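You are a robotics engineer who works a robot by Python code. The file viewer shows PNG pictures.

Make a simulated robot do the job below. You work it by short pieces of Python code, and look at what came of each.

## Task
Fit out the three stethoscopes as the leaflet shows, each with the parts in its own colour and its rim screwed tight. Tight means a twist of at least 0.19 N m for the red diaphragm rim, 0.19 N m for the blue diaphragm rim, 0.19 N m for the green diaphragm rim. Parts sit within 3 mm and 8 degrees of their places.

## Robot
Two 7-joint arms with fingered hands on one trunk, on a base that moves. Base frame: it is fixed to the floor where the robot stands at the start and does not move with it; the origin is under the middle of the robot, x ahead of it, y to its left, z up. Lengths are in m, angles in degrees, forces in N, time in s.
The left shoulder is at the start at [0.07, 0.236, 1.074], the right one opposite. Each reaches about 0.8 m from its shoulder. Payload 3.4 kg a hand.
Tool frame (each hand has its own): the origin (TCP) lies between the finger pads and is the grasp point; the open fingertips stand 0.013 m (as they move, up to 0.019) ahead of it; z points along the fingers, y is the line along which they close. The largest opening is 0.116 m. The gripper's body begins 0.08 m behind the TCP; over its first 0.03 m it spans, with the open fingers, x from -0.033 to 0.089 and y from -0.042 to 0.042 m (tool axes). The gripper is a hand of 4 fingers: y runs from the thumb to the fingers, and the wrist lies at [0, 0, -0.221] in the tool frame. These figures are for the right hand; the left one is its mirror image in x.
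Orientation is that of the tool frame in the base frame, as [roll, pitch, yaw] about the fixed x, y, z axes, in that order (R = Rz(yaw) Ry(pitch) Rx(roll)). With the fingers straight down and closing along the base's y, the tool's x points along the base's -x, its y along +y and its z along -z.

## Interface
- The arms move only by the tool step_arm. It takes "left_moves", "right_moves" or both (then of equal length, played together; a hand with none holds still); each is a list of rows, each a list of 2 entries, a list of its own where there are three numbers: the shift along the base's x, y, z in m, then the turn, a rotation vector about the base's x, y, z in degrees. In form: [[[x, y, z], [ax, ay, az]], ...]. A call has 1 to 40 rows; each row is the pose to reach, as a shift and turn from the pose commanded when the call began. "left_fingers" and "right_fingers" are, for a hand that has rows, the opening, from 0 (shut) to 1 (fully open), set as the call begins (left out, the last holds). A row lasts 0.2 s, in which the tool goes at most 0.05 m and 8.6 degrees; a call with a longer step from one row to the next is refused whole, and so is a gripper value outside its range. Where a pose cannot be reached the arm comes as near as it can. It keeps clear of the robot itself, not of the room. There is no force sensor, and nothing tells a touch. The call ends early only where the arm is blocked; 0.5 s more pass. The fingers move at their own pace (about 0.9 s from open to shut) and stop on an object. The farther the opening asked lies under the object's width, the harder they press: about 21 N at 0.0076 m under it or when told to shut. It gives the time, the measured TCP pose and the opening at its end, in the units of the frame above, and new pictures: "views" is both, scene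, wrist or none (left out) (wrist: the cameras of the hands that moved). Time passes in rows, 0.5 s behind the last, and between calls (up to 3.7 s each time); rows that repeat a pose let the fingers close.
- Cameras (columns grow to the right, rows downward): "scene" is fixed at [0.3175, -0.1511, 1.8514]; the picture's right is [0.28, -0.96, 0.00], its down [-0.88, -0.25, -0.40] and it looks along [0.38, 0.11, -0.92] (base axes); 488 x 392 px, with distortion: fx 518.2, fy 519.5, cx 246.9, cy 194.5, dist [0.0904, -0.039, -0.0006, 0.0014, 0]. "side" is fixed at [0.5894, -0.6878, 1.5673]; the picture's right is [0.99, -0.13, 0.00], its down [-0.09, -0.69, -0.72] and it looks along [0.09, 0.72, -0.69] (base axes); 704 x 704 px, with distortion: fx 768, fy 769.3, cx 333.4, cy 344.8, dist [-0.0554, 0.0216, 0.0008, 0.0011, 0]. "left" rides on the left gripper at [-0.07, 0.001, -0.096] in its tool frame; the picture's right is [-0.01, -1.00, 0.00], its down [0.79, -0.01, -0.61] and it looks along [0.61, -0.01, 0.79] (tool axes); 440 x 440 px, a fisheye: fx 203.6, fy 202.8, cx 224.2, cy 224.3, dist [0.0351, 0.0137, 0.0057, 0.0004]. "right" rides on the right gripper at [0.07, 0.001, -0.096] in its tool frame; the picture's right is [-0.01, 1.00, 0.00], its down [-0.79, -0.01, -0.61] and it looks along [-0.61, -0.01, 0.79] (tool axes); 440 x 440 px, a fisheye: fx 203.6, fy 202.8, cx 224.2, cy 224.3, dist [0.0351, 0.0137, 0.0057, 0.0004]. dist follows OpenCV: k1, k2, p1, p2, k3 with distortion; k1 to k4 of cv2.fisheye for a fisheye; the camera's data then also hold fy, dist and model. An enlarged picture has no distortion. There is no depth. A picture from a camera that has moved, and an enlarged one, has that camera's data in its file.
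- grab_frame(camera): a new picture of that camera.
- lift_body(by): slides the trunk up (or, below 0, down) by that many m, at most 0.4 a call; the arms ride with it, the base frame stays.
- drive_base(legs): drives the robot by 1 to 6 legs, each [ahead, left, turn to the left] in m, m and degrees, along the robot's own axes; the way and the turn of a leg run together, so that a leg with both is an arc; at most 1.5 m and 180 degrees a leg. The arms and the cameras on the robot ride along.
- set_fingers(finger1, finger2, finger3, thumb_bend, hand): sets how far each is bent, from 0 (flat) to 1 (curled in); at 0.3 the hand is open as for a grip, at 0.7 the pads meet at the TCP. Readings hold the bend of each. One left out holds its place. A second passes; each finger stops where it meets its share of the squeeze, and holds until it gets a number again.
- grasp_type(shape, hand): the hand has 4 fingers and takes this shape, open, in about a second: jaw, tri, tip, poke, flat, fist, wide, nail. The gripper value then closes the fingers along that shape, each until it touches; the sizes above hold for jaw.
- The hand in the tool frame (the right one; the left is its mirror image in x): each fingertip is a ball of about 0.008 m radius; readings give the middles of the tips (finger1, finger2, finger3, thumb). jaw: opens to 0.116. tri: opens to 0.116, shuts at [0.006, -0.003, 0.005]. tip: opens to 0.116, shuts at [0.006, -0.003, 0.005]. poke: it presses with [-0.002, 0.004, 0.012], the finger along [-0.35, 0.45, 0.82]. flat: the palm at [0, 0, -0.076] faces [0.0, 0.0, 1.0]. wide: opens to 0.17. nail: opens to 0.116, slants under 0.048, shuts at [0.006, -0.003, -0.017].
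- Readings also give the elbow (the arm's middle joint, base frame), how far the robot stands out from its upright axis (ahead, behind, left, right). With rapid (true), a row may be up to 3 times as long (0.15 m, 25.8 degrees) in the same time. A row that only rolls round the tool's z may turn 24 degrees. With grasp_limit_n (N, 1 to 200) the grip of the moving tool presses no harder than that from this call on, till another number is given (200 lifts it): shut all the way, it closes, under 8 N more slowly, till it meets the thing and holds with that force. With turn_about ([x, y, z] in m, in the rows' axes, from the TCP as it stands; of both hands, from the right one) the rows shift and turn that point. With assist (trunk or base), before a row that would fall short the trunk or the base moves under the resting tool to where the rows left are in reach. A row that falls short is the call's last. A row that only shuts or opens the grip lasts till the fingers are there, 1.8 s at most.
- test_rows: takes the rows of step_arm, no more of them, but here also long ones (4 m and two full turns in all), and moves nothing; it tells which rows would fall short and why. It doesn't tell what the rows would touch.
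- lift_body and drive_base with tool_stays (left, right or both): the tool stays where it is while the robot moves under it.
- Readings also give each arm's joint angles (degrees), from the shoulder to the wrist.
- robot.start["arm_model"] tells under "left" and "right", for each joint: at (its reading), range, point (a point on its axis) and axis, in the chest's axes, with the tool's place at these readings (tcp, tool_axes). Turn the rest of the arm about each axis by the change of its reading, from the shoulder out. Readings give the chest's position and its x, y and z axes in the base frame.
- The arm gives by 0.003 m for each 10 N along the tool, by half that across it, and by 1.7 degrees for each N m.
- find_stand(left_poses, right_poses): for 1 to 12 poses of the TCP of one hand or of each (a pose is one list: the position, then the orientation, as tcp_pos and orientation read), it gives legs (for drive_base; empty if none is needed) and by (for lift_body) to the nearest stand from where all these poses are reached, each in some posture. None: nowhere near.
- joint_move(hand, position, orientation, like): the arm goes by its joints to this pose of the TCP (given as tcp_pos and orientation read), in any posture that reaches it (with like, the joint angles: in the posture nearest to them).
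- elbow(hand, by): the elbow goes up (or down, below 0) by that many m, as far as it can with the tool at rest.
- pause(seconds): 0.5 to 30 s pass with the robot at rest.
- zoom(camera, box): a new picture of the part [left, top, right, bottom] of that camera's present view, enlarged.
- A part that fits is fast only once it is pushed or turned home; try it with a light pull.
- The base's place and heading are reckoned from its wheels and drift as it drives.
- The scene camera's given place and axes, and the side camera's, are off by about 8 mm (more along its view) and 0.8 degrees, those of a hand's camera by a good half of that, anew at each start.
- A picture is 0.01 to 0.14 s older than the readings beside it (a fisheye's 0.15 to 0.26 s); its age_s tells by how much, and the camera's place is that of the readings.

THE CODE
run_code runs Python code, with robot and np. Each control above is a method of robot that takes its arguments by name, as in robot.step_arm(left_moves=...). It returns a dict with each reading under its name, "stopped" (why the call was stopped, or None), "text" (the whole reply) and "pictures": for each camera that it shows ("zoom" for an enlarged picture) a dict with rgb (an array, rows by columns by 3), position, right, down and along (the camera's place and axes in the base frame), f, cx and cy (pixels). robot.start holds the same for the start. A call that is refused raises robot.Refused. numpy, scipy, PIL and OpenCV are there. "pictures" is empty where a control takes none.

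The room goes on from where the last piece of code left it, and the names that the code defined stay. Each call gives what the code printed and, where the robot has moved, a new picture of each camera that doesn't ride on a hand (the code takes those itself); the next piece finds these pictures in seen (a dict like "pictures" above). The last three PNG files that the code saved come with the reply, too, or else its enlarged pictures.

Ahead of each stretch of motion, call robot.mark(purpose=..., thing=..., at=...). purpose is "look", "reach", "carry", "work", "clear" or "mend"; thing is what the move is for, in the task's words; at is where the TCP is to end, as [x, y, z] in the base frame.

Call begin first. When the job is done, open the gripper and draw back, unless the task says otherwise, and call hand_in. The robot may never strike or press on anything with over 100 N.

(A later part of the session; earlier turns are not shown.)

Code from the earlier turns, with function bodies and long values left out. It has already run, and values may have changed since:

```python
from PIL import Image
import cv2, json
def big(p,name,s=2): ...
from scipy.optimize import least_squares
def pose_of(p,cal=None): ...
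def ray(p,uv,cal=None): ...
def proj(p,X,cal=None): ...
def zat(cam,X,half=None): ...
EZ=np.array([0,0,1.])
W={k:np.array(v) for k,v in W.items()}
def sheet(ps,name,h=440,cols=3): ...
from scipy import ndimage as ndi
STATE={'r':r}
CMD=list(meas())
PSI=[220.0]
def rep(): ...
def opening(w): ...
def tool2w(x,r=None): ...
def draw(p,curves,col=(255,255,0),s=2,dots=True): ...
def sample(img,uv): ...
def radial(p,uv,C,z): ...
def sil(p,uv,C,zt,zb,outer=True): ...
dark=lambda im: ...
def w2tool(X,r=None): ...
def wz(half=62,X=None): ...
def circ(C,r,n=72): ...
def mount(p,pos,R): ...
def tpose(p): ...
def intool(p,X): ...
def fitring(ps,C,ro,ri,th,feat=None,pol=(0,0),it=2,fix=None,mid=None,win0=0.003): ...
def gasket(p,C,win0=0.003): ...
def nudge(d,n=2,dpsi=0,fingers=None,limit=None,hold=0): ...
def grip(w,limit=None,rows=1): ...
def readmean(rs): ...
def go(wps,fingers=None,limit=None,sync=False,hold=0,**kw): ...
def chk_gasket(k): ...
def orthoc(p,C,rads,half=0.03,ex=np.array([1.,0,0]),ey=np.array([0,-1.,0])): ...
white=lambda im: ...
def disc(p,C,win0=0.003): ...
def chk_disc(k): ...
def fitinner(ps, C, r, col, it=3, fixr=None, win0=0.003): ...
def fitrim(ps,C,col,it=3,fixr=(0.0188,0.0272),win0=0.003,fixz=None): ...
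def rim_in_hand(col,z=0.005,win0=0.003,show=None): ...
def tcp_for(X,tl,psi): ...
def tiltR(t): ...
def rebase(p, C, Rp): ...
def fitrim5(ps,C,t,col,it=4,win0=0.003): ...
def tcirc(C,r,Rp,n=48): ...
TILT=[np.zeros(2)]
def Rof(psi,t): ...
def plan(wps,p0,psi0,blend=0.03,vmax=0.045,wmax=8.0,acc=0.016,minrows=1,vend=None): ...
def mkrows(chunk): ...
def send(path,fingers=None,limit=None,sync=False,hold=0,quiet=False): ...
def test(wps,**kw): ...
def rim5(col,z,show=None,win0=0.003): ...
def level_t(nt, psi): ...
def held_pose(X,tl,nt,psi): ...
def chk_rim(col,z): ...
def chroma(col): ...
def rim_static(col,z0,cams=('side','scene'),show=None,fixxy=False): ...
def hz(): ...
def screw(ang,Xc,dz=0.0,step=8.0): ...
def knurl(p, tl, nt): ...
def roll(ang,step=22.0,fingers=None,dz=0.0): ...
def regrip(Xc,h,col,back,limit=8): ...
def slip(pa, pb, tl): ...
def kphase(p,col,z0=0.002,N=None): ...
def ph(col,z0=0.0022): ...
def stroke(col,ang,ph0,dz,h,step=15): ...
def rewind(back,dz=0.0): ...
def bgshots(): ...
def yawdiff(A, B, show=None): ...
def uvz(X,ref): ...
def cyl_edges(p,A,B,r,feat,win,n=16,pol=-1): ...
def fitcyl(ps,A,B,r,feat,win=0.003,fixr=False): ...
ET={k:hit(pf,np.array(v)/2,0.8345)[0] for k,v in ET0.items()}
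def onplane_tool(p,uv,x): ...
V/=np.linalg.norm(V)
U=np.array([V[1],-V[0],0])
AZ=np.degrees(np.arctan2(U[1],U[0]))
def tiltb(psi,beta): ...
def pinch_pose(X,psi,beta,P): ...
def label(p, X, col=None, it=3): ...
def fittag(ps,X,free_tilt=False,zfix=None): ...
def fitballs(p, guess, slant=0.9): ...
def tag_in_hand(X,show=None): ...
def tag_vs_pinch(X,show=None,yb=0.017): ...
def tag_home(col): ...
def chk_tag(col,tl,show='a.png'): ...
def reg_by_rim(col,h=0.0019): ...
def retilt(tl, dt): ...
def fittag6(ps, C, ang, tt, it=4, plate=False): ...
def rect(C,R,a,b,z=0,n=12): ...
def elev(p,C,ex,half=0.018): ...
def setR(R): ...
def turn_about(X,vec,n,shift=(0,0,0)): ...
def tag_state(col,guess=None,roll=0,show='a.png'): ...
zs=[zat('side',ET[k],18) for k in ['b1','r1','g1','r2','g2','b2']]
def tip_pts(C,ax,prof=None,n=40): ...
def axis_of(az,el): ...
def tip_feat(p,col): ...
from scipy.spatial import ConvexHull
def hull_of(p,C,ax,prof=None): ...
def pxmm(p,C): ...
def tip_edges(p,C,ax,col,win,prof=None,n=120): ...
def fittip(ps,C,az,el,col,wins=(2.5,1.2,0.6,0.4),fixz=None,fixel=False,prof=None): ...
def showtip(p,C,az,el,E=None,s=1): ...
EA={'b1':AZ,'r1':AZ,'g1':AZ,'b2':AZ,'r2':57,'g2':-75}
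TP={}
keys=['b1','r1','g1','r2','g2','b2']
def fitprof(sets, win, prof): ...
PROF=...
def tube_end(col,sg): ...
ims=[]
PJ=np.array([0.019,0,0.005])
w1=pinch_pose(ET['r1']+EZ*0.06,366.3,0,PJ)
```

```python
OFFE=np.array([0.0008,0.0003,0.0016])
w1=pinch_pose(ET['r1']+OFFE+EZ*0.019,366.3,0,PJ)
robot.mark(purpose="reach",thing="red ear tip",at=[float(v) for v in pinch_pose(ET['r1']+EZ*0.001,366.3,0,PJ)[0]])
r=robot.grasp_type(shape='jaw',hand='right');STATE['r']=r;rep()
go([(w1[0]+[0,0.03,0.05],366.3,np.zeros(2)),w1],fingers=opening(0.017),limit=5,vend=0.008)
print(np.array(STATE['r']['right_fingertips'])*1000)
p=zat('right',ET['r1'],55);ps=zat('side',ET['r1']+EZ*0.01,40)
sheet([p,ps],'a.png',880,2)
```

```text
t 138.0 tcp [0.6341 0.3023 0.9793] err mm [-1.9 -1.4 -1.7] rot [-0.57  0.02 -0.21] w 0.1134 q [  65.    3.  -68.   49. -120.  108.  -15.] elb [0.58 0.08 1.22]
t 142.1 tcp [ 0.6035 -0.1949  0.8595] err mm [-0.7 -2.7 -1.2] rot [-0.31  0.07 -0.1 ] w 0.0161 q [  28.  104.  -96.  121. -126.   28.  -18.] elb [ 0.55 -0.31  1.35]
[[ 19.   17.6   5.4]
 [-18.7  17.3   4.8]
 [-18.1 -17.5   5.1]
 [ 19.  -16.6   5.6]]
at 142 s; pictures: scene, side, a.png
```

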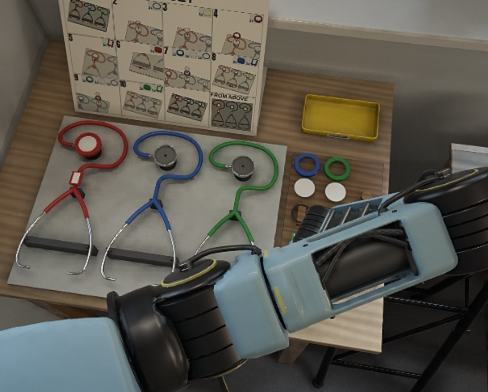

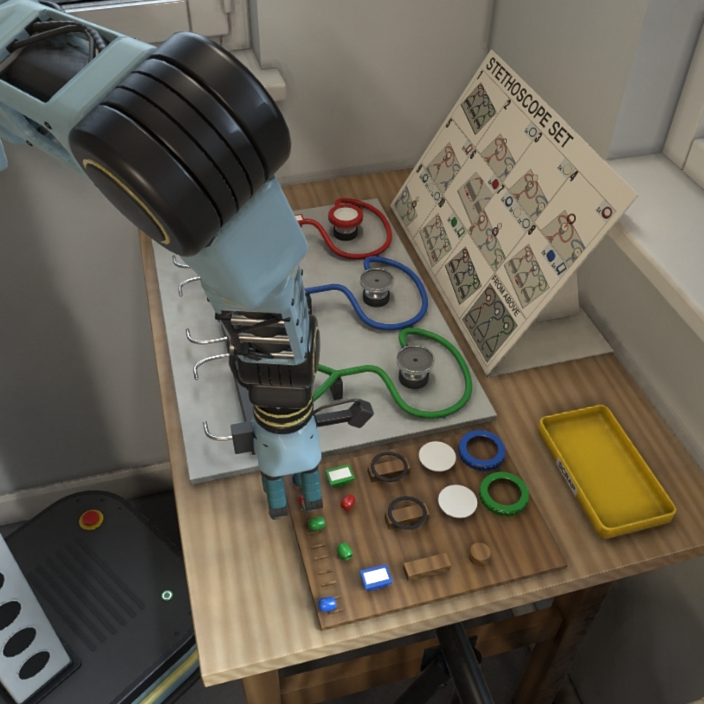

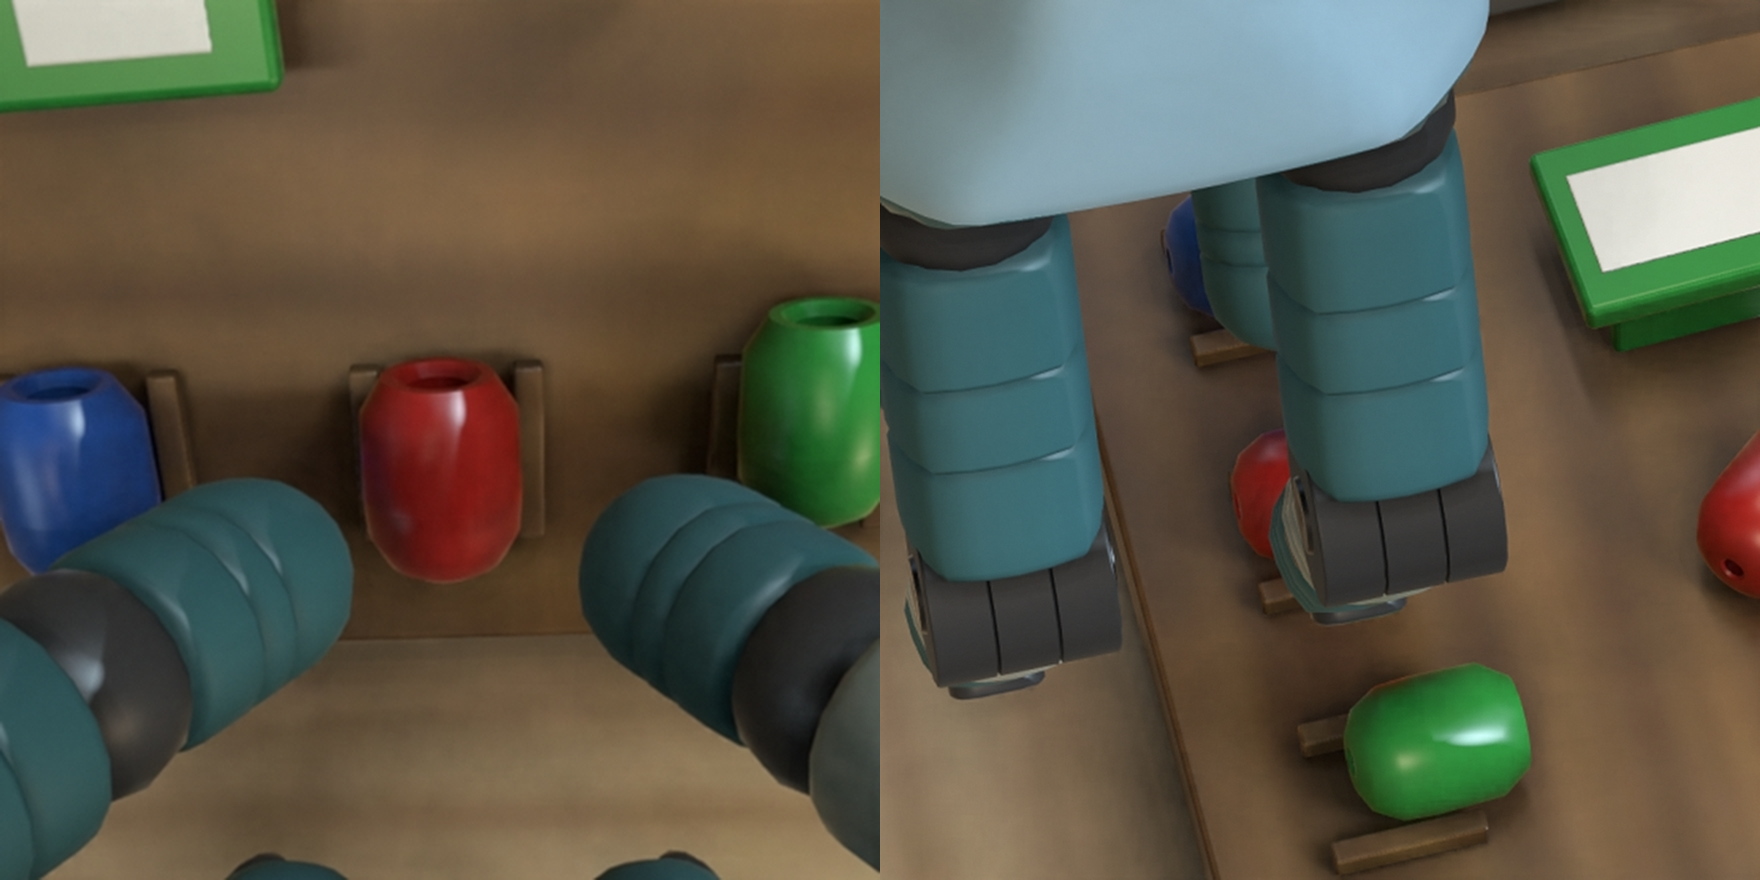

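```python
def tip_vs_pinch(k,X=None,az=None,el=0,yb=0.017,zb=0.005,fixel=True,show=None,half=48,slant=0.6):
    X=ET[k] if X is None else X;az=EA[k] if az is None else az
    p=zat('right',X,half);t,R=tpose(p)
    C,az,el,e,E=fittip([p],X,az,el,k[0],wins=(3.5,2,1,0.5,0.4),fixel=fixel)
    Bc=fitballs(p,[[0.019,yb,zb],[0.019,-yb,zb]],slant);d=C-(t+R@Bc.mean(0));ax=axis_of(az,el)@R
    print('balls',(Bc*1000).round(1).tolist(),'tip',C.round(4),'az %.1f el %.1f'%(az,el),'| tip-pinch world',(d*1000).round(2),'tool',(d@R*1000).round(2),'axis(tool)',np.degrees(ax[1:]).round(1),'res %.3f'%e)
    if show: Image.fromarray(showtip(p,C,az,el,E[0],2)).save(show)
    return d,C,az,el,p
d,C,az,el,p=tip_vs_pinch('r1',show='a.png')
p2=zat('right',tool2w([-0.019,0,0.005])[0],50);big(p2,'b.png',2)
print(C-ET['r1'])
```

```text
balls [[19.0, 16.5, 4.5], [19.0, -16.5, 4.5]] tip [ 0.6221 -0.1904  0.8338] az 7.4 el 0.0 | tip-pinch world [ -0.3    2.22 -20.79] tool [-0.04 -2.32 20.78] axis(tool) [-1.2 -0.1] res 0.044
[-0.0002  0.0001 -0.0013]
at 142 s; pictures: a.png, b.png
```

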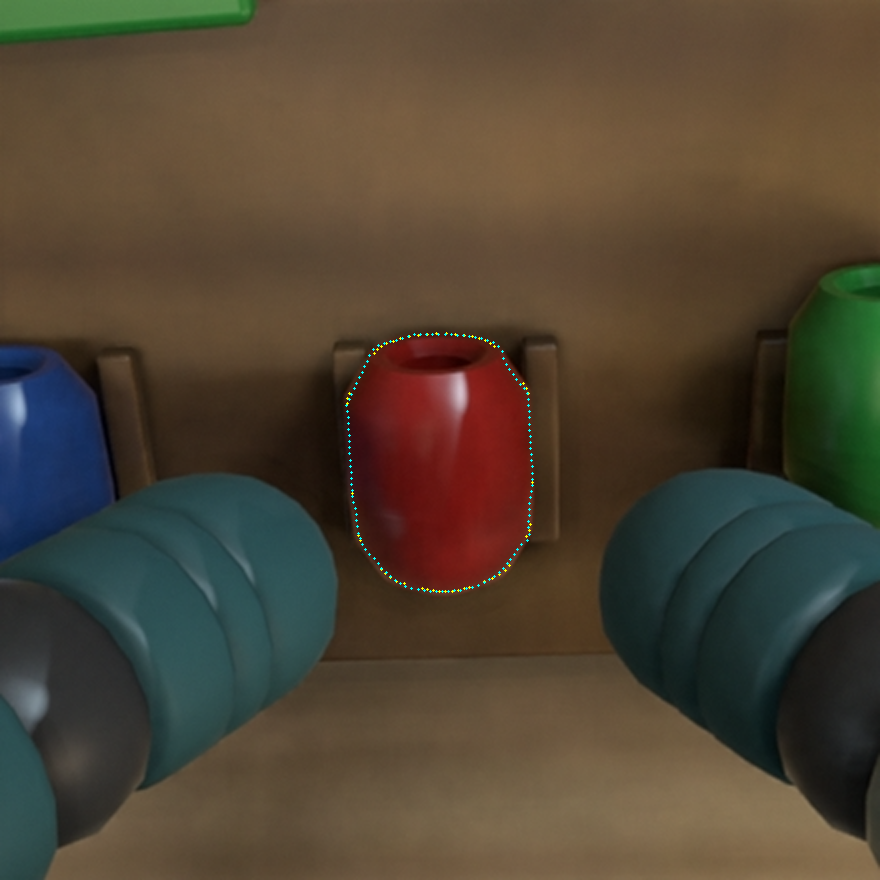

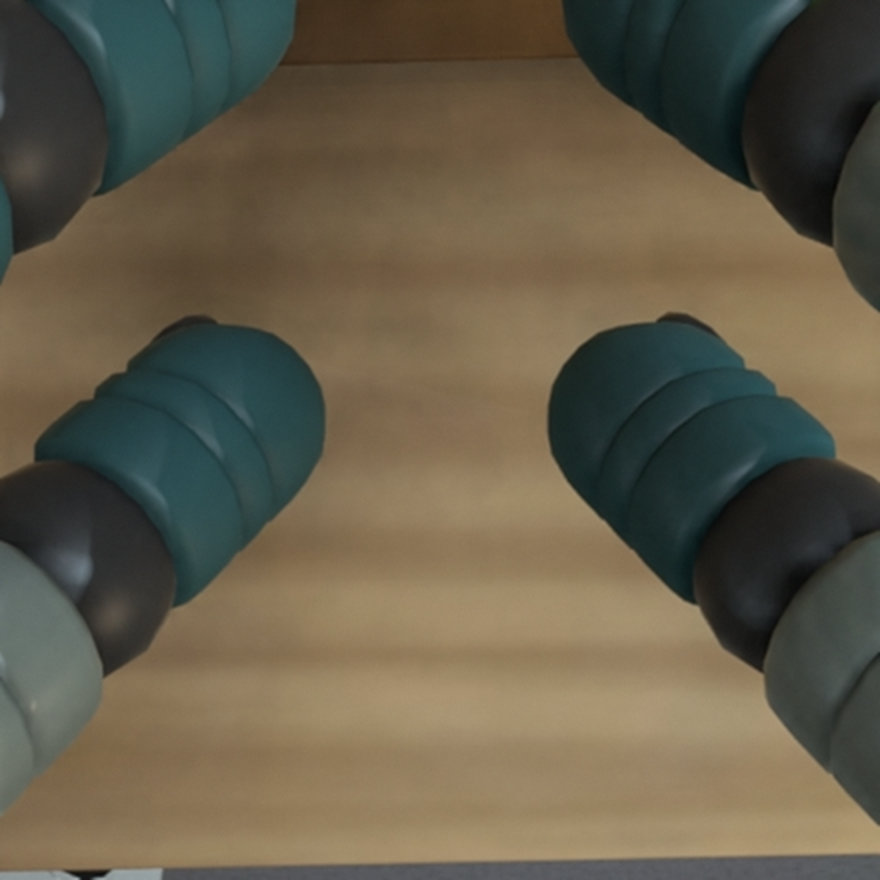

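```python
axr=axis_of(az,0)
sh=d-axr*0.0015+EZ*0.007+np.array([0,0.0004,0])
nudge(sh,3,dpsi=0.8)
d,C,az,el,p=tip_vs_pinch('r1',show='a.png')
```

```text
t 143.2 tcp [ 0.6023 -0.1916  0.8441] err mm [-0.1 -1.8 -2.8] rot [-0.32  0.16 -0.4 ] w 0.0161 q [  28.  101.  -96.  119. -128.   28.  -16.] elb [ 0.56 -0.31  1.34]
balls [[19.0, 16.5, 4.5], [19.0, -16.1, 4.4]] tip [ 0.6226 -0.1902  0.8334] az 6.4 el 0.0 | tip-pinch world [ 1.15 -1.31 -7.49] tool [1.  1.4 7.5] axis(tool) [ 0.3 -0.1] res 0.067
at 144 s; pictures: scene, side, a.png
```

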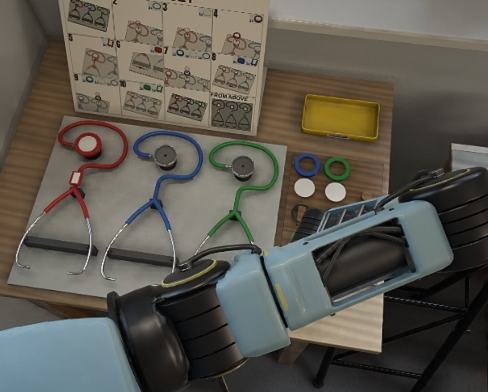

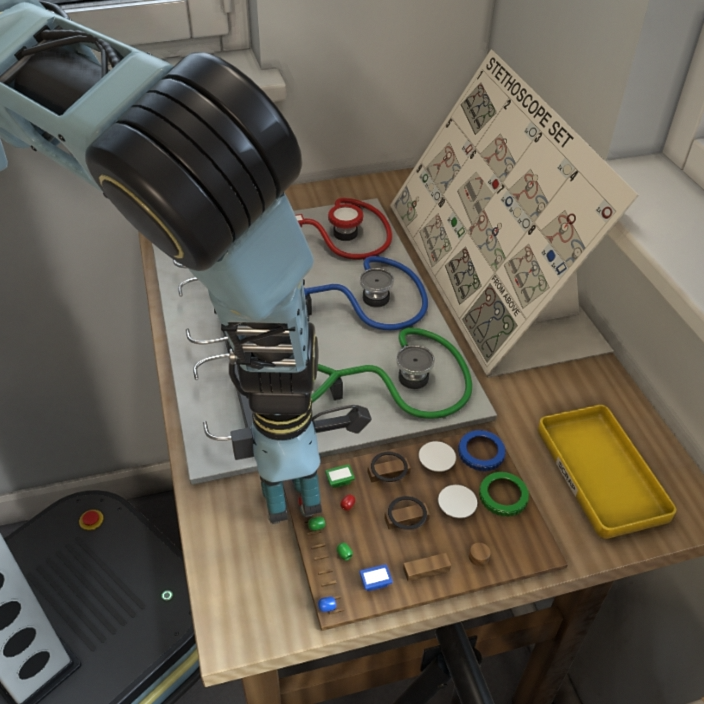

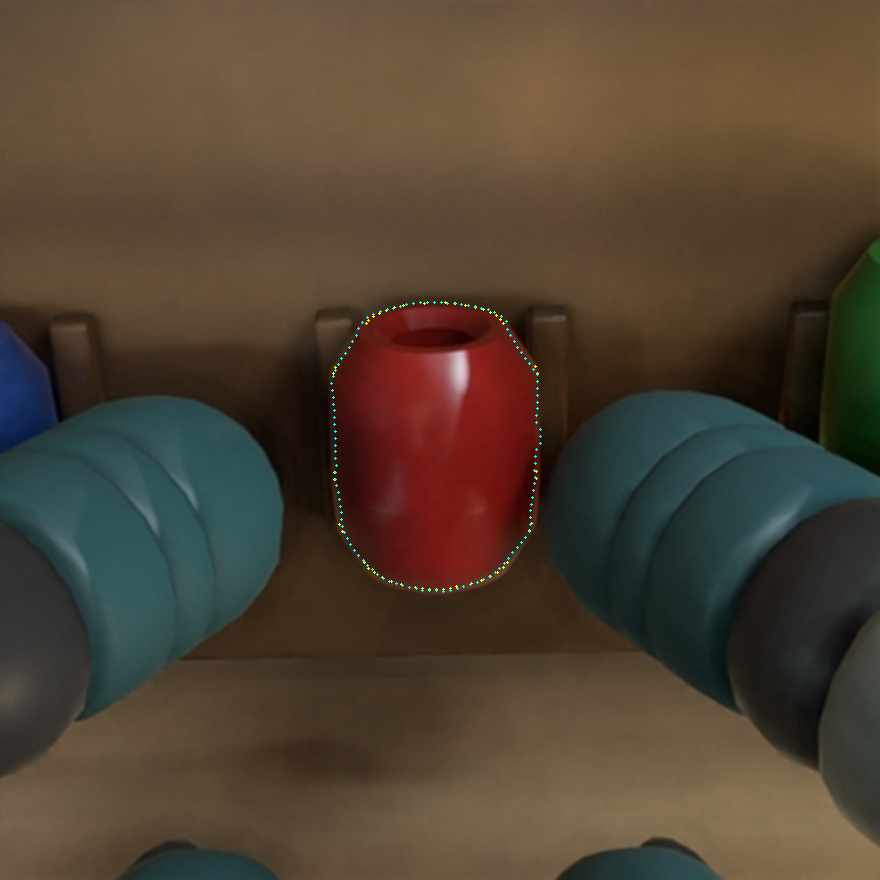

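```python
def tip_feat(p,col):
    a=ndi.gaussian_filter(p['rgb'].astype(float),(0.8,0.8,0));R_,G_,B_=a[...,0],a[...,1],a[...,2]
    f={'r':R_-2*G_+B_,'g':1.6*G_-R_-0.6*B_,'b':(B_-G_)+0.5*(R_-G_)}[col]
    return np.tanh(f/60)*60
ims=[]
for k in keys:
    C_,az_,el_,e,E=fittip(TP[k],ET[k],EA[k],0,k[0],wins=(1,0.5),fixel=True);print(k,((C_-ET[k])*1000).round(2),round(az_,1),round(e,3))
    C_,az_,el_,e,E=fittip(TP[k][:1],ET[k],EA[k],0,k[0],wins=(1,0.5),fixel=True);print('   side only',((C_-ET[k])*1000).round(2))
d,C,az,el,p=tip_vs_pinch('r1',show='a.png')
```

```text
b1 [-0.02  0.02 -0.  ] 6.8 0.054
   side only [-0.23 -3.81  5.21]
r1 [ 0.01 -0.03  0.13] 6.9 0.068
   side only [-0.3  -4.53  6.64]
g1 [-0.01 -0.03  0.12] 9.2 0.056
   side only [-0.38 -4.26  6.65]
r2 [ 0.01 -0.04  0.04] 49.2 0.04
   side only [-0.35 -2.2   3.22]
g2 [-0.04 -0.04  0.11] -65.3 0.057
   side only [-0.63 -3.94  6.65]
b2 [-0.02  0.    0.06] 4.1 0.054
   side only [-0.31 -2.74  5.39]
balls [[19.0, 16.5, 4.5], [19.0, -16.1, 4.4]] tip [ 0.6236 -0.1901  0.8358] az 7.4 el -0.0 | tip-pinch world [ 2.1  -1.22 -5.09] tool [1.95 1.44 5.09] axis(tool) [-0.8 -0.1] res 0.041
at 144 s; pictures: a.png
```

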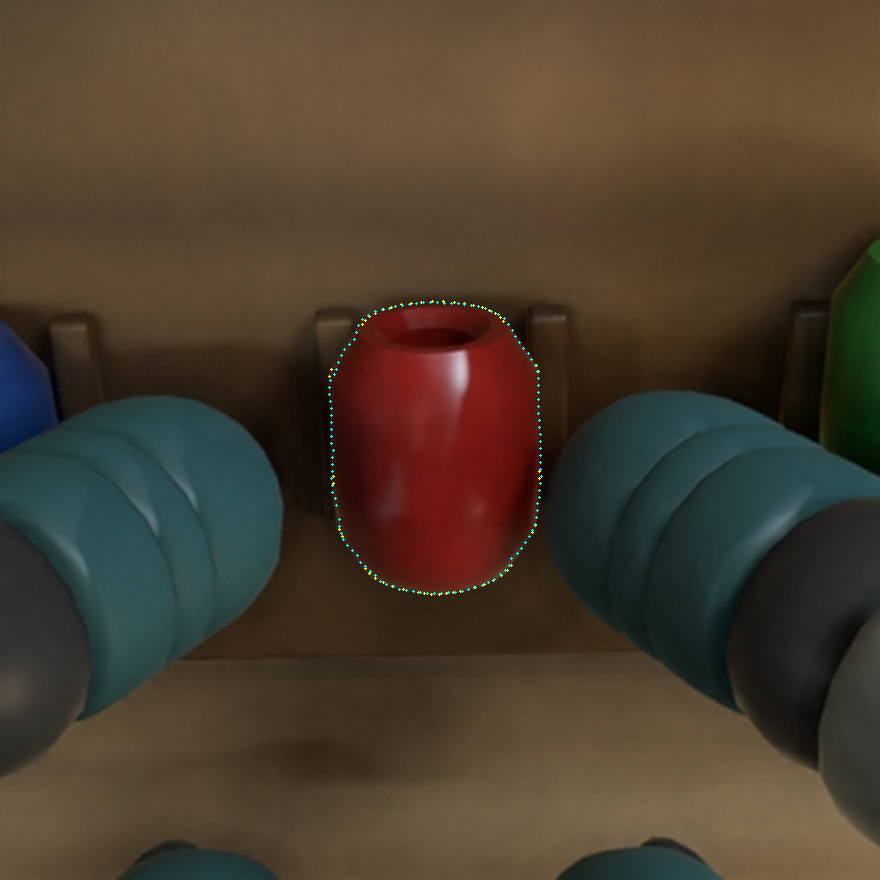

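```python
PROF,out,e=fitprof([(TP[k],ET[k],EA[k],0,k[0]) for k in keys],0.6,PROF);print((PROF*1000).round(2).tolist(),e)
for k,(C_,az_) in zip(keys,out): ET[k]=C_;EA[k]=az_
d,C,az,el,p=tip_vs_pinch('r1')
lat=(d@V)*V
nudge(lat*0.9+EZ*(d[2]+0.0015),2)
d,C,az,el,p=tip_vs_pinch('r1',show='a.png')
print(np.array(STATE['r']['right_fingertips'])*1000)
```

```text
[[8.81, 4.64], [5.71, 6.78], [-1.28, 6.99], [-4.83, 6.79], [-7.57, 5.21], [-8.81, 3.04]] 0.019955952647102086
balls [[19.0, 16.5, 4.5], [19.0, -16.1, 4.4]] tip [ 0.6232 -0.1901  0.8351] az 7.3 el -0.0 | tip-pinch world [ 1.71 -1.27 -5.89] tool [1.55 1.44 5.89] axis(tool) [-0.6 -0.1] res 0.040
t 144.3 tcp [ 0.6004 -0.1922  0.8416] err mm [-2.1 -1.1 -0.9] rot [-0.2  -0.02 -0.4 ] w 0.0163 q [  28.  101.  -97.  118. -129.   28.  -15.] elb [ 0.56 -0.31  1.34]
balls [[19.0, 16.5, 4.4], [19.0, -15.3, 3.9]] tip [ 0.6229 -0.1905  0.8354] az 7.0 el -0.0 | tip-pinch world [ 1.94  0.   -3.16] tool [1.92 0.21 3.16] axis(tool) [-0.2  0. ] res 0.052
[[ 19.3  15.2   5.5]
 [-18.7  17.3   4.8]
 [-18.1 -17.5   5.1]
 [ 19.7 -16.1   4.3]]
at 144 s; pictures: scene, side, a.png
```

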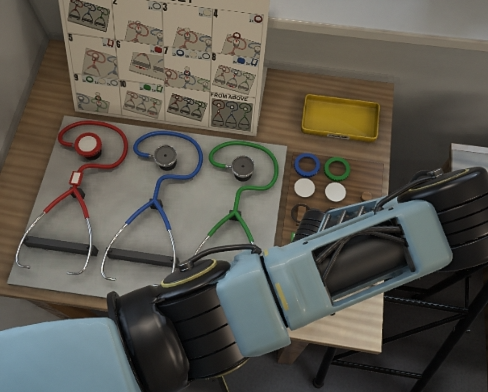

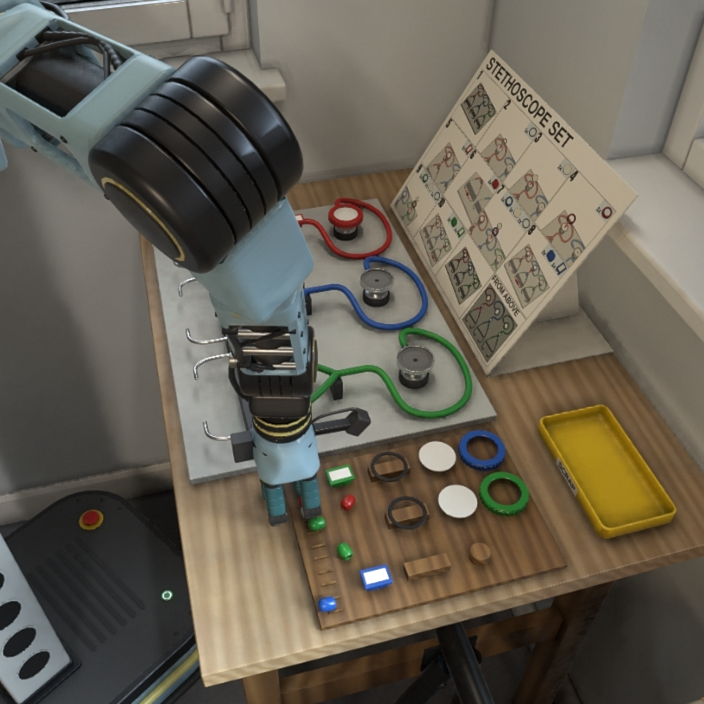

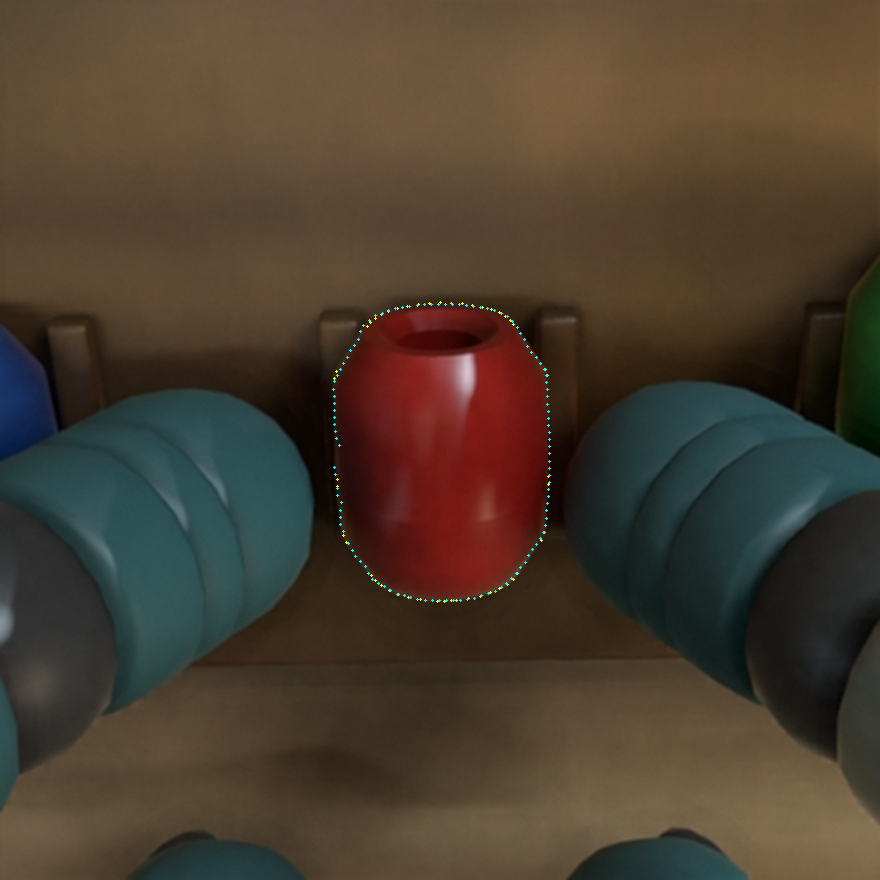

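```python
grip(0,5)
d,C,az,el,p0_=tip_vs_pinch('r1',yb=0.015,fixel=False)
robot.mark(purpose="carry",thing="red ear tip",at=[float(v) for v in pinch_pose(tube_end('r',1),457.3,0,PJ)[0]])
nudge([0,0,0.006],2)
d,C,az,el,p=tip_vs_pinch('r1',X=C+EZ*0.003,yb=0.015,fixel=False,show='a.png')
print(np.array(STATE['r']['right_fingertips'])*1000)
```

```text
t 145.3 tcp [ 0.6011 -0.1922  0.8413] err mm [-1.4 -1.1 -1.2] rot [-0.3  -0.04 -0.3 ] w 0.0047 q [  28.  101.  -97.  118. -130.   28.  -15.] elb [ 0.56 -0.31  1.34]
[[ 19.7  13.4   5.4]
 [-18.9   6.5   3.4]
 [-19.2  -5.6   4.3]
 [ 19.1 -12.2   5. ]] None
balls [[19.0, 14.6, 4.9], [19.0, -12.3, 4.6]] tip [ 0.6234 -0.1909  0.8338] az 4.6 el -2.0 | tip-pinch world [ 2.2   0.25 -2.51] tool [2.22 0.   2.51] axis(tool) [2.2 2. ] res 0.045
t 146.2 tcp [ 0.6025 -0.1916  0.8466] err mm [-0.  -0.5 -1.9] rot [-0.31  0.06 -0.4 ] w 0.0047 q [  28.  102.  -96.  119. -128.   28.  -16.] elb [ 0.56 -0.31  1.34]
balls [[19.0, 14.2, 4.5], [19.0, -10.9, 3.9]] tip [ 0.6232 -0.1923  0.8385] az 5.4 el -1.3 | tip-pinch world [ 2.25  0.36 -3.26] tool [ 2.28 -0.11  3.25] axis(tool) [1.2 1.2] res 0.036
[[ 19.7  13.4   5.4]
 [-18.8   5.7   4.1]
 [-19.2  -5.6   4.3]
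 [ 19.4 -11.    4.5]]
at 146 s; pictures: scene, side, a.png
```

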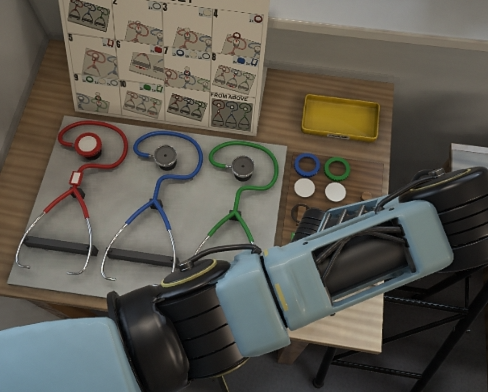

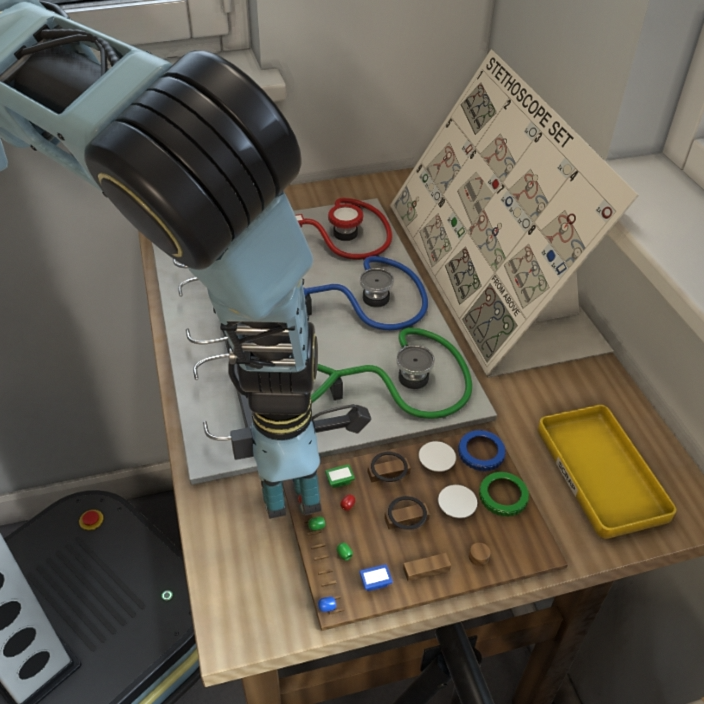

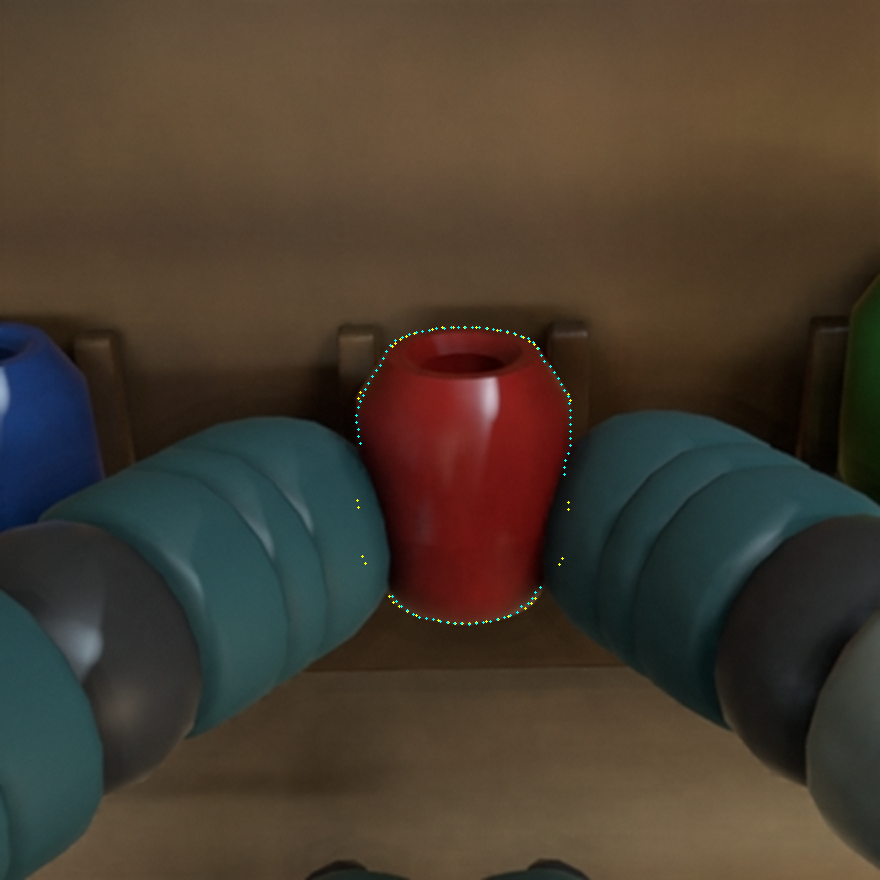

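```python
d0=d.copy();tl0=intool(p,C)
r=robot.pause(seconds=2.0);STATE['r']=r
d,C,az,el,p=tip_vs_pinch('r1',X=C,yb=0.013,fixel=False,show='a.png')
print((tl0*1000).round(2),(intool(p,C)*1000).round(2),np.array(STATE['r']['right_fingertips'])*1000)
```

```text
balls [[19.0, 14.3, 4.4], [19.0, -10.8, 3.8]] tip [ 0.6235 -0.1925  0.8388] az 5.5 el -2.3 | tip-pinch world [ 2.4   0.39 -2.97] tool [ 2.44 -0.12  2.97] axis(tool) [1.1 2.1] res 0.036
[21.28  1.58  7.42] [21.44  1.6   7.1 ] [[ 19.7  13.4   5.4]
 [-18.8   5.7   4.1]
 [-19.2  -5.6   4.3]
 [ 19.4 -11.    4.5]]
at 148 s; pictures: scene, side, a.png
```

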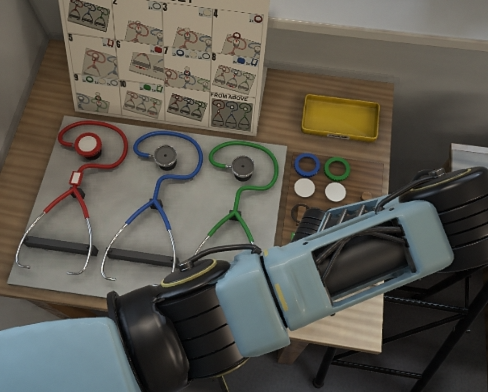

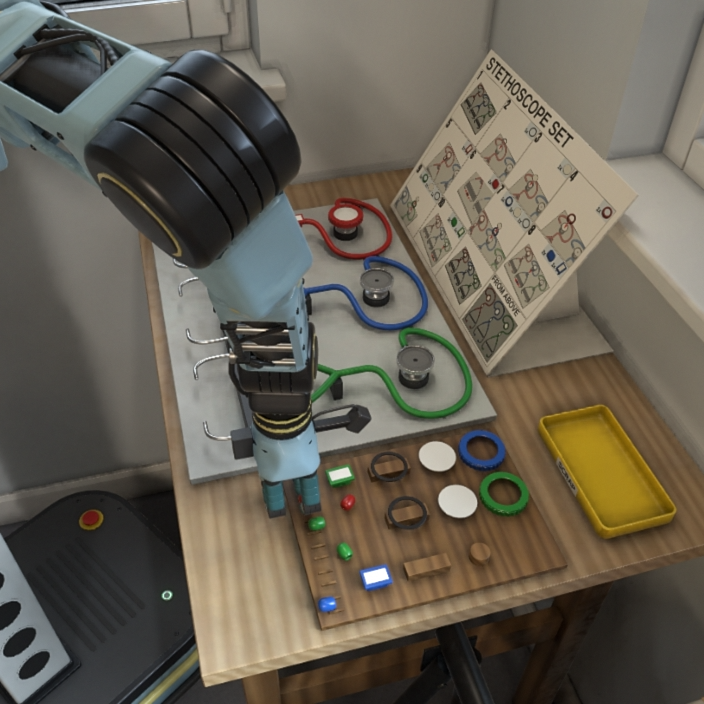

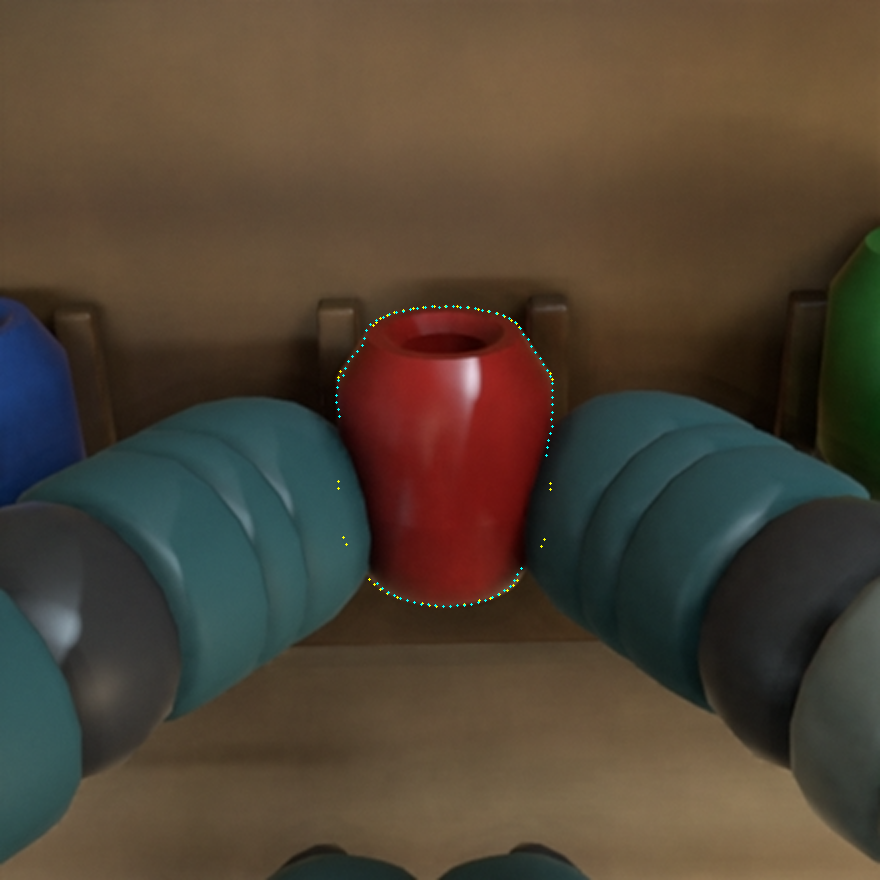

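```python
def tube_end(col,sg): return W[col+'ch']-U*0.2778+V*sg*0.0359+EZ*0.0024
def pose_for_tip(X,tl,axt,sg,ps0):
    # tool pose (pos, psi, tilt) that puts the held tip at X with its socket along sg*V, the closing axis level
    a=np.array(axt)/np.linalg.norm(axt);y=np.array([0,1.,0]);y=y-a*(a@y);y/=np.linalg.norm(y);Mt=np.c_[a,y,np.cross(a,y)]
    aw=sg*V;yw=np.cross(aw,EZ);Mw=np.c_[aw,yw,np.cross(aw,yw)];R=Mw@Mt.T
    ps,t=setR(R);ps+=360*round((ps0-ps)/360);return (np.array(X)-R@tl,ps,t)
tl=np.array([0.0214,0.0016,0.0072]);axt=np.array([1,np.radians(1.1),np.radians(1.7)])
sg=-1;Te=tube_end('r',sg);HL=0.0088
wp=pose_for_tip(Te-sg*V*(HL+0.005)+OFFE,tl,axt,sg,277);print(wp)
robot.mark(purpose="carry",thing="red ear tip",at=[float(v) for v in wp[0]])
wps=[(CMD[0]+[0,0,0.068],PSI[0]-5,TILT[0]),(wp[0]+[0,0,0.042],wp[1],wp[2]),wp]
if test(wps,vend=0.008):
    go(wps,limit=5,vend=0.008)
    X=tool2w(tl)[0];p=zat('right',X+sg*V*0.008,50);ps=zat('side',X+sg*V*0.008,26);sc=zat('scene',X+sg*V*0.008,20)
    sheet([p,ps],'a.png',880,2)
```

```text
(array([0.4675, 0.282 , 0.8761]), np.float64(278.4429271922288), array([-1.6811, -0.2495]))
17 every row is in reach
t 152.8 tcp [0.4686 0.2805 0.8742] err mm [ 1.1 -1.5 -1.9] rot [-0.16  0.38 -0.16] w 0.0019 q [  44.   14.  -80.   91. -134.   89.  105.] elb [0.56 0.   1.13]
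at 153 s; pictures: scene, side, a.png
```

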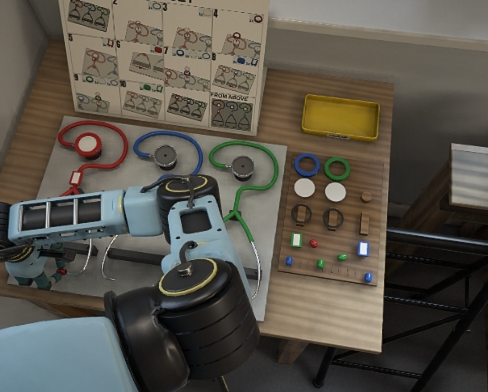

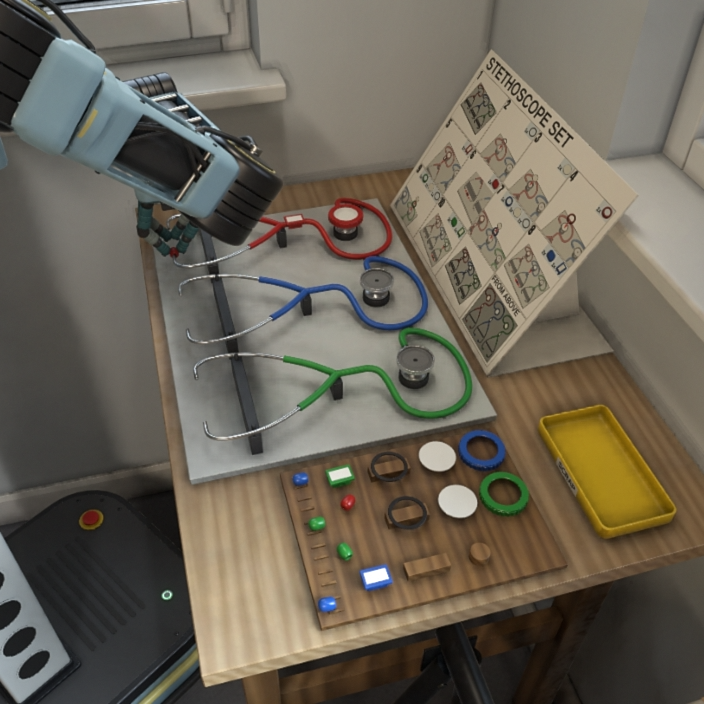

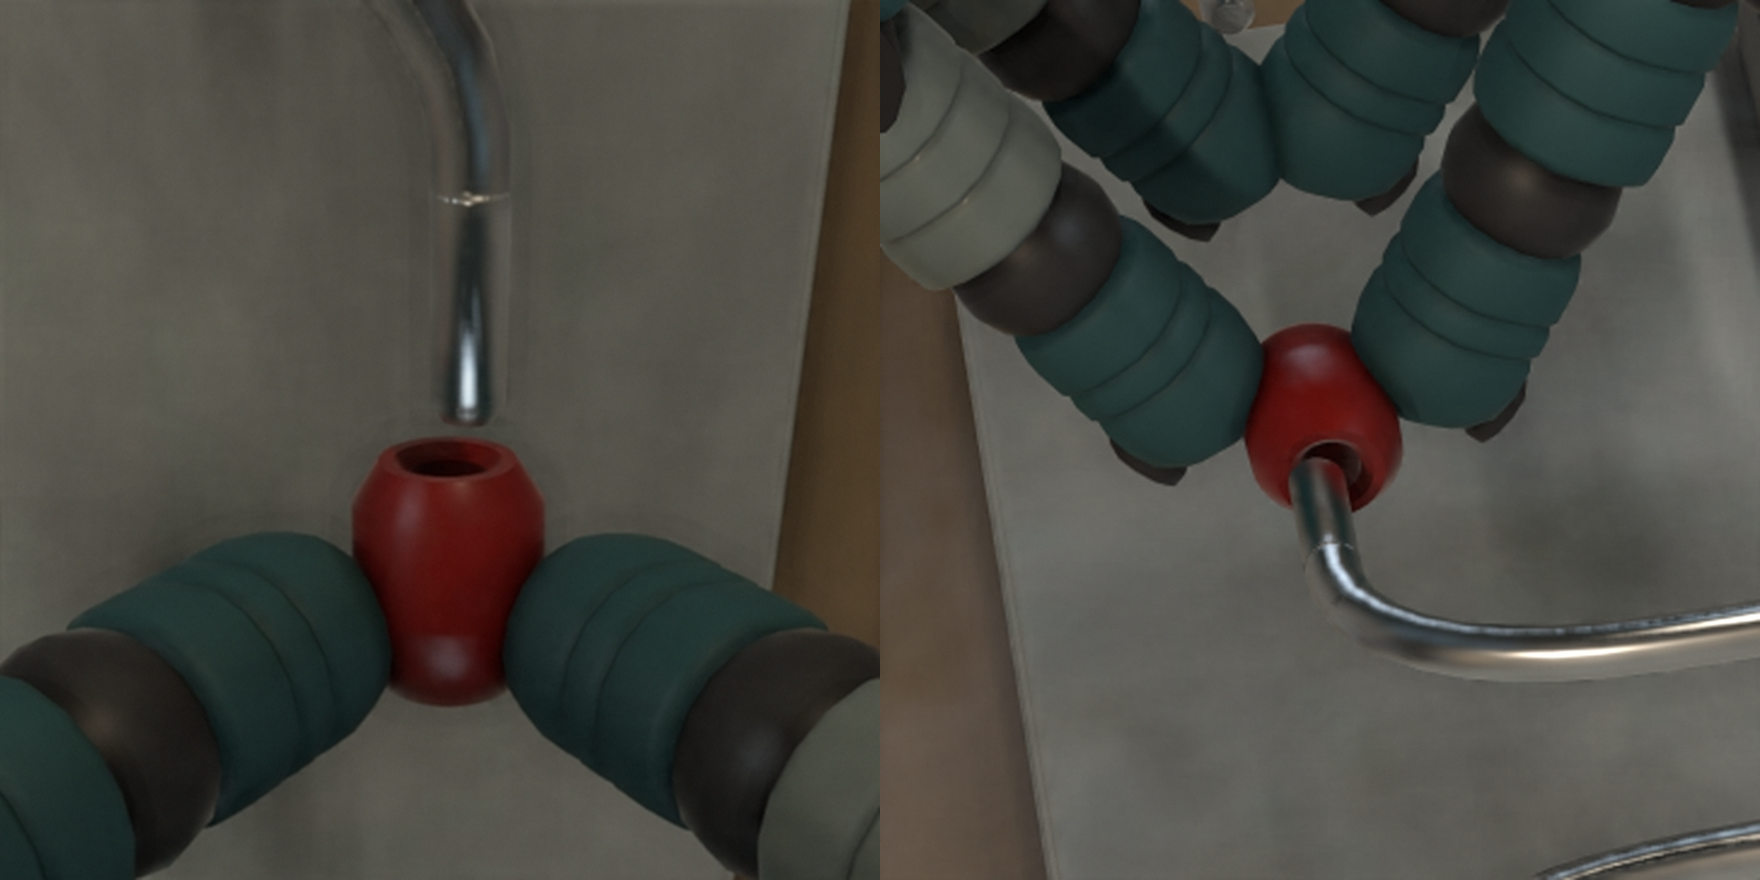

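```python
SPIG=np.array([[0,1.75],[0.7,2.47],[13.0,2.47]])/1000
def fitspig(p,T0,sg,win=2.5,smax=0.012):
    # shift of the spigot across the line of sight that puts its outline on edges
    ax=sg*V;P_,_=hull_of(p,T0,ax,np.r_[SPIG[:2],[[0.03,SPIG[2,1]]]]);P_=np.r_[P_,P_[:1]];k=pxmm(p,T0)
    s=np.r_[0,np.cumsum(np.linalg.norm(np.diff(P_,axis=0),axis=1))];ss=np.arange(0,s[-1],0.15*k)
    Q=np.c_[np.interp(ss,s,P_[:,0]),np.interp(ss,s,P_[:,1])];T=np.roll(Q,-1,0)-np.roll(Q,1,0);N=np.c_[T[:,1],-T[:,0]];N/=np.linalg.norm(N,axis=1,keepdims=True)
    a,b=proj(p,[T0,T0+ax*smax]);e=(b-a)/np.linalg.norm(b-a);al=(Q-a)@e;ok=al<np.linalg.norm(b-a);Q,N=Q[ok],N[ok];wt=np.where(np.abs(N@e)>0.4,2.5,1.0)
    im=p['rgb'].astype(float);sg_=max(0.8,0.07*k)
    gx=[ndi.gaussian_filter(im[...,c],sg_,order=(0,1)) for c in range(3)];gy=[ndi.gaussian_filter(im[...,c],sg_,order=(1,0)) for c in range(3)]
    def score(dd):
        uv=Q[None]+dd[:,None];g=np.sqrt(sum((sample(gx[c],uv)*N[:,0]+sample(gy[c],uv)*N[:,1])**2 for c in range(3)))
        return (np.tanh(g*sg_/8)*wt).sum(1)/wt.sum()
    best=np.zeros(2)
    for w,st in ((win,0.08),(0.12,0.015)):
        g_=np.arange(-w,w+1e-9,st)*k;dd=np.stack(np.meshgrid(g_,g_),-1).reshape(-1,2)+best;sc_=score(dd);best=dd[sc_.argmax()]
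    o,d=ray(p,(a+best)[None]);d=d[0];return o+d*((T0-o)@d),Q+best,sc_.max()
def rel3(obs):
    A=np.zeros((3,3));b=np.zeros(3)
    for d,r_,w in obs: M=w*(np.eye(3)-np.outer(d,d));A+=M;b+=M@r_
    x=np.linalg.solve(A,b);return x,[round(float(np.linalg.norm(np.cross(x-r_,d)))*1000,2) for d,r_,w in obs]
def los(p,X): o,_=pose_of(p);d=X-o;return d/np.linalg.norm(d)
def tip_on_tube(col,sg,tl,axt,cams=('side',),show='a.png',tube=True):
    Te=tube_end(col,sg);p=zat('right',tool2w(tl)[0]+sg*V*0.008,50);t,R=tpose(p);a0=R@axt;a0/=np.linalg.norm(a0)
    C,az,el,e,E=fittip([p],t+R@tl,np.degrees(np.arctan2(a0[1],a0[0])),np.degrees(np.arcsin(a0[2])),col,wins=(2,1,0.5,0.4))
    ax=axis_of(az,el);tl=intool(p,C);axt=ax@R;ims=[showtip(p,C,az,el,E[0],2)];obs=[]
    print('tip in tool',(tl*1000).round(2),'axis(tool)',np.degrees(axt[1:]).round(1),'world yaw %.1f el %.1f res %.3f'%((az-AZ-90*sg+180)%360-180,el,e),'| tip-tube end (nominal)',uvz(C,Te).round(2))
    def addtube(p,C,im,s,w):
        T,Q,sc_=fitspig(p,Te,sg);S=C+ax*HL;obs.append((los(p,T),T-S,w))
        for u,v in Q: cv2.circle(im,(int(round((u+.5)*s-.5)),int(round((v+.5)*s-.5))),1,(255,0,255),-1)
        print('  ',p['cam'],'tube',uvz(T,Te).round(2),'score %.2f'%sc_,'tube-socket',uvz(T,S).round(2))
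    if tube: addtube(p,C,ims[0],2,1)
    for cam in cams:
        q=zat(cam,C+sg*V*0.008,{'side':22,'scene':16}[cam]);s=1 if cam=='side' else 2
        Cq,_,_,e,E=fittip2(q,C,az,el,col);im=showtip(q,Cq,az,el,E,s);ims.append(im);print('  ',cam,'tip-tube end (nominal)',uvz(Cq,Te).round(2),'res %.3f n %d'%(e,len(E)))
        if tube: addtube(q,Cq,im,s,1)
    x=None
    if tube and len(obs)>1:
        x,rs=rel3(obs);print('tube - socket (u,v,z)',uvz(x,0).round(2),rs)
    if show: sheet(ims,show,880 if len(ims)<3 else 560,3 if len(ims)>2 else 2)
    return x,tl,axt,C,p
def fingmask(p,k):
    a=ndi.gaussian_filter(p['rgb'].astype(float),(1,1,0));f=(a[...,1]>a[...,0]*1.15+2)&(a[...,2]>a[...,0]*1.1+2)&(np.abs(a[...,1]-a[...,2])<0.22*a[...,1]+2)
    return ndi.binary_dilation(ndi.binary_opening(f,iterations=3),iterations=int(0.5*k)+2).astype(float)
def fittip2(p,C,az,el,col,wins=(3,1.5,0.7,0.4)):
    # only the shift across the line of sight
    d=los(p,C);e1=np.cross(EZ,d);e1/=np.linalg.norm(e1);e2=np.cross(d,e1);x=np.zeros(2);ax=axis_of(az,el);k=pxmm(p,C);fm=fingmask(p,k)
    X=lambda x:C+(x[0]*e1+x[1]*e2)/1000
    for w in wins:
        E=tip_edges(p,X(x),ax,col,w);E=E[sample(fm,E)<0.1];kk=0.3 if w>1 else 0.1
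        def f(x):
            _,eq=hull_of(p,X(x),ax);r_=(E@eq[:,:2].T+eq[:,2]).max(1)/k;return np.sign(r_)*kk*np.sqrt(np.log1p((r_/kk)**2))
        s=least_squares(f,x,jac=lambda x:np.array([(f(x+dd)-f(x-dd))/0.04 for dd in np.eye(2)*0.02]).T,max_nfev=15);x=s.x
    return X(x),az,el,np.median(np.abs(s.fun)),E
x,tl,axt,C,p=tip_on_tube('r',-1,tl,axt)
```

```text
tip in tool [21.58  1.27 10.36] axis(tool) [0.2 3.6] world yaw 0.7 el -1.7 res 0.018 | tip-tube end (nominal) [ 1.21 12.54 -3.29]
   right tube [1.33 0.96 0.3 ] score 0.53 tube-socket [ 0.01 -2.79  3.85]
   side tip-tube end (nominal) [ 1.5  12.66 -3.13] res 0.066 n 61
   side tube [ 0.23 -0.09 -0.12] score 0.82 tube-socket [-1.37 -3.96  3.27]
tube - socket (u,v,z) [-0.68 -2.18  1.96] [0.68, 0.68]
at 153 s; pictures: a.png
```

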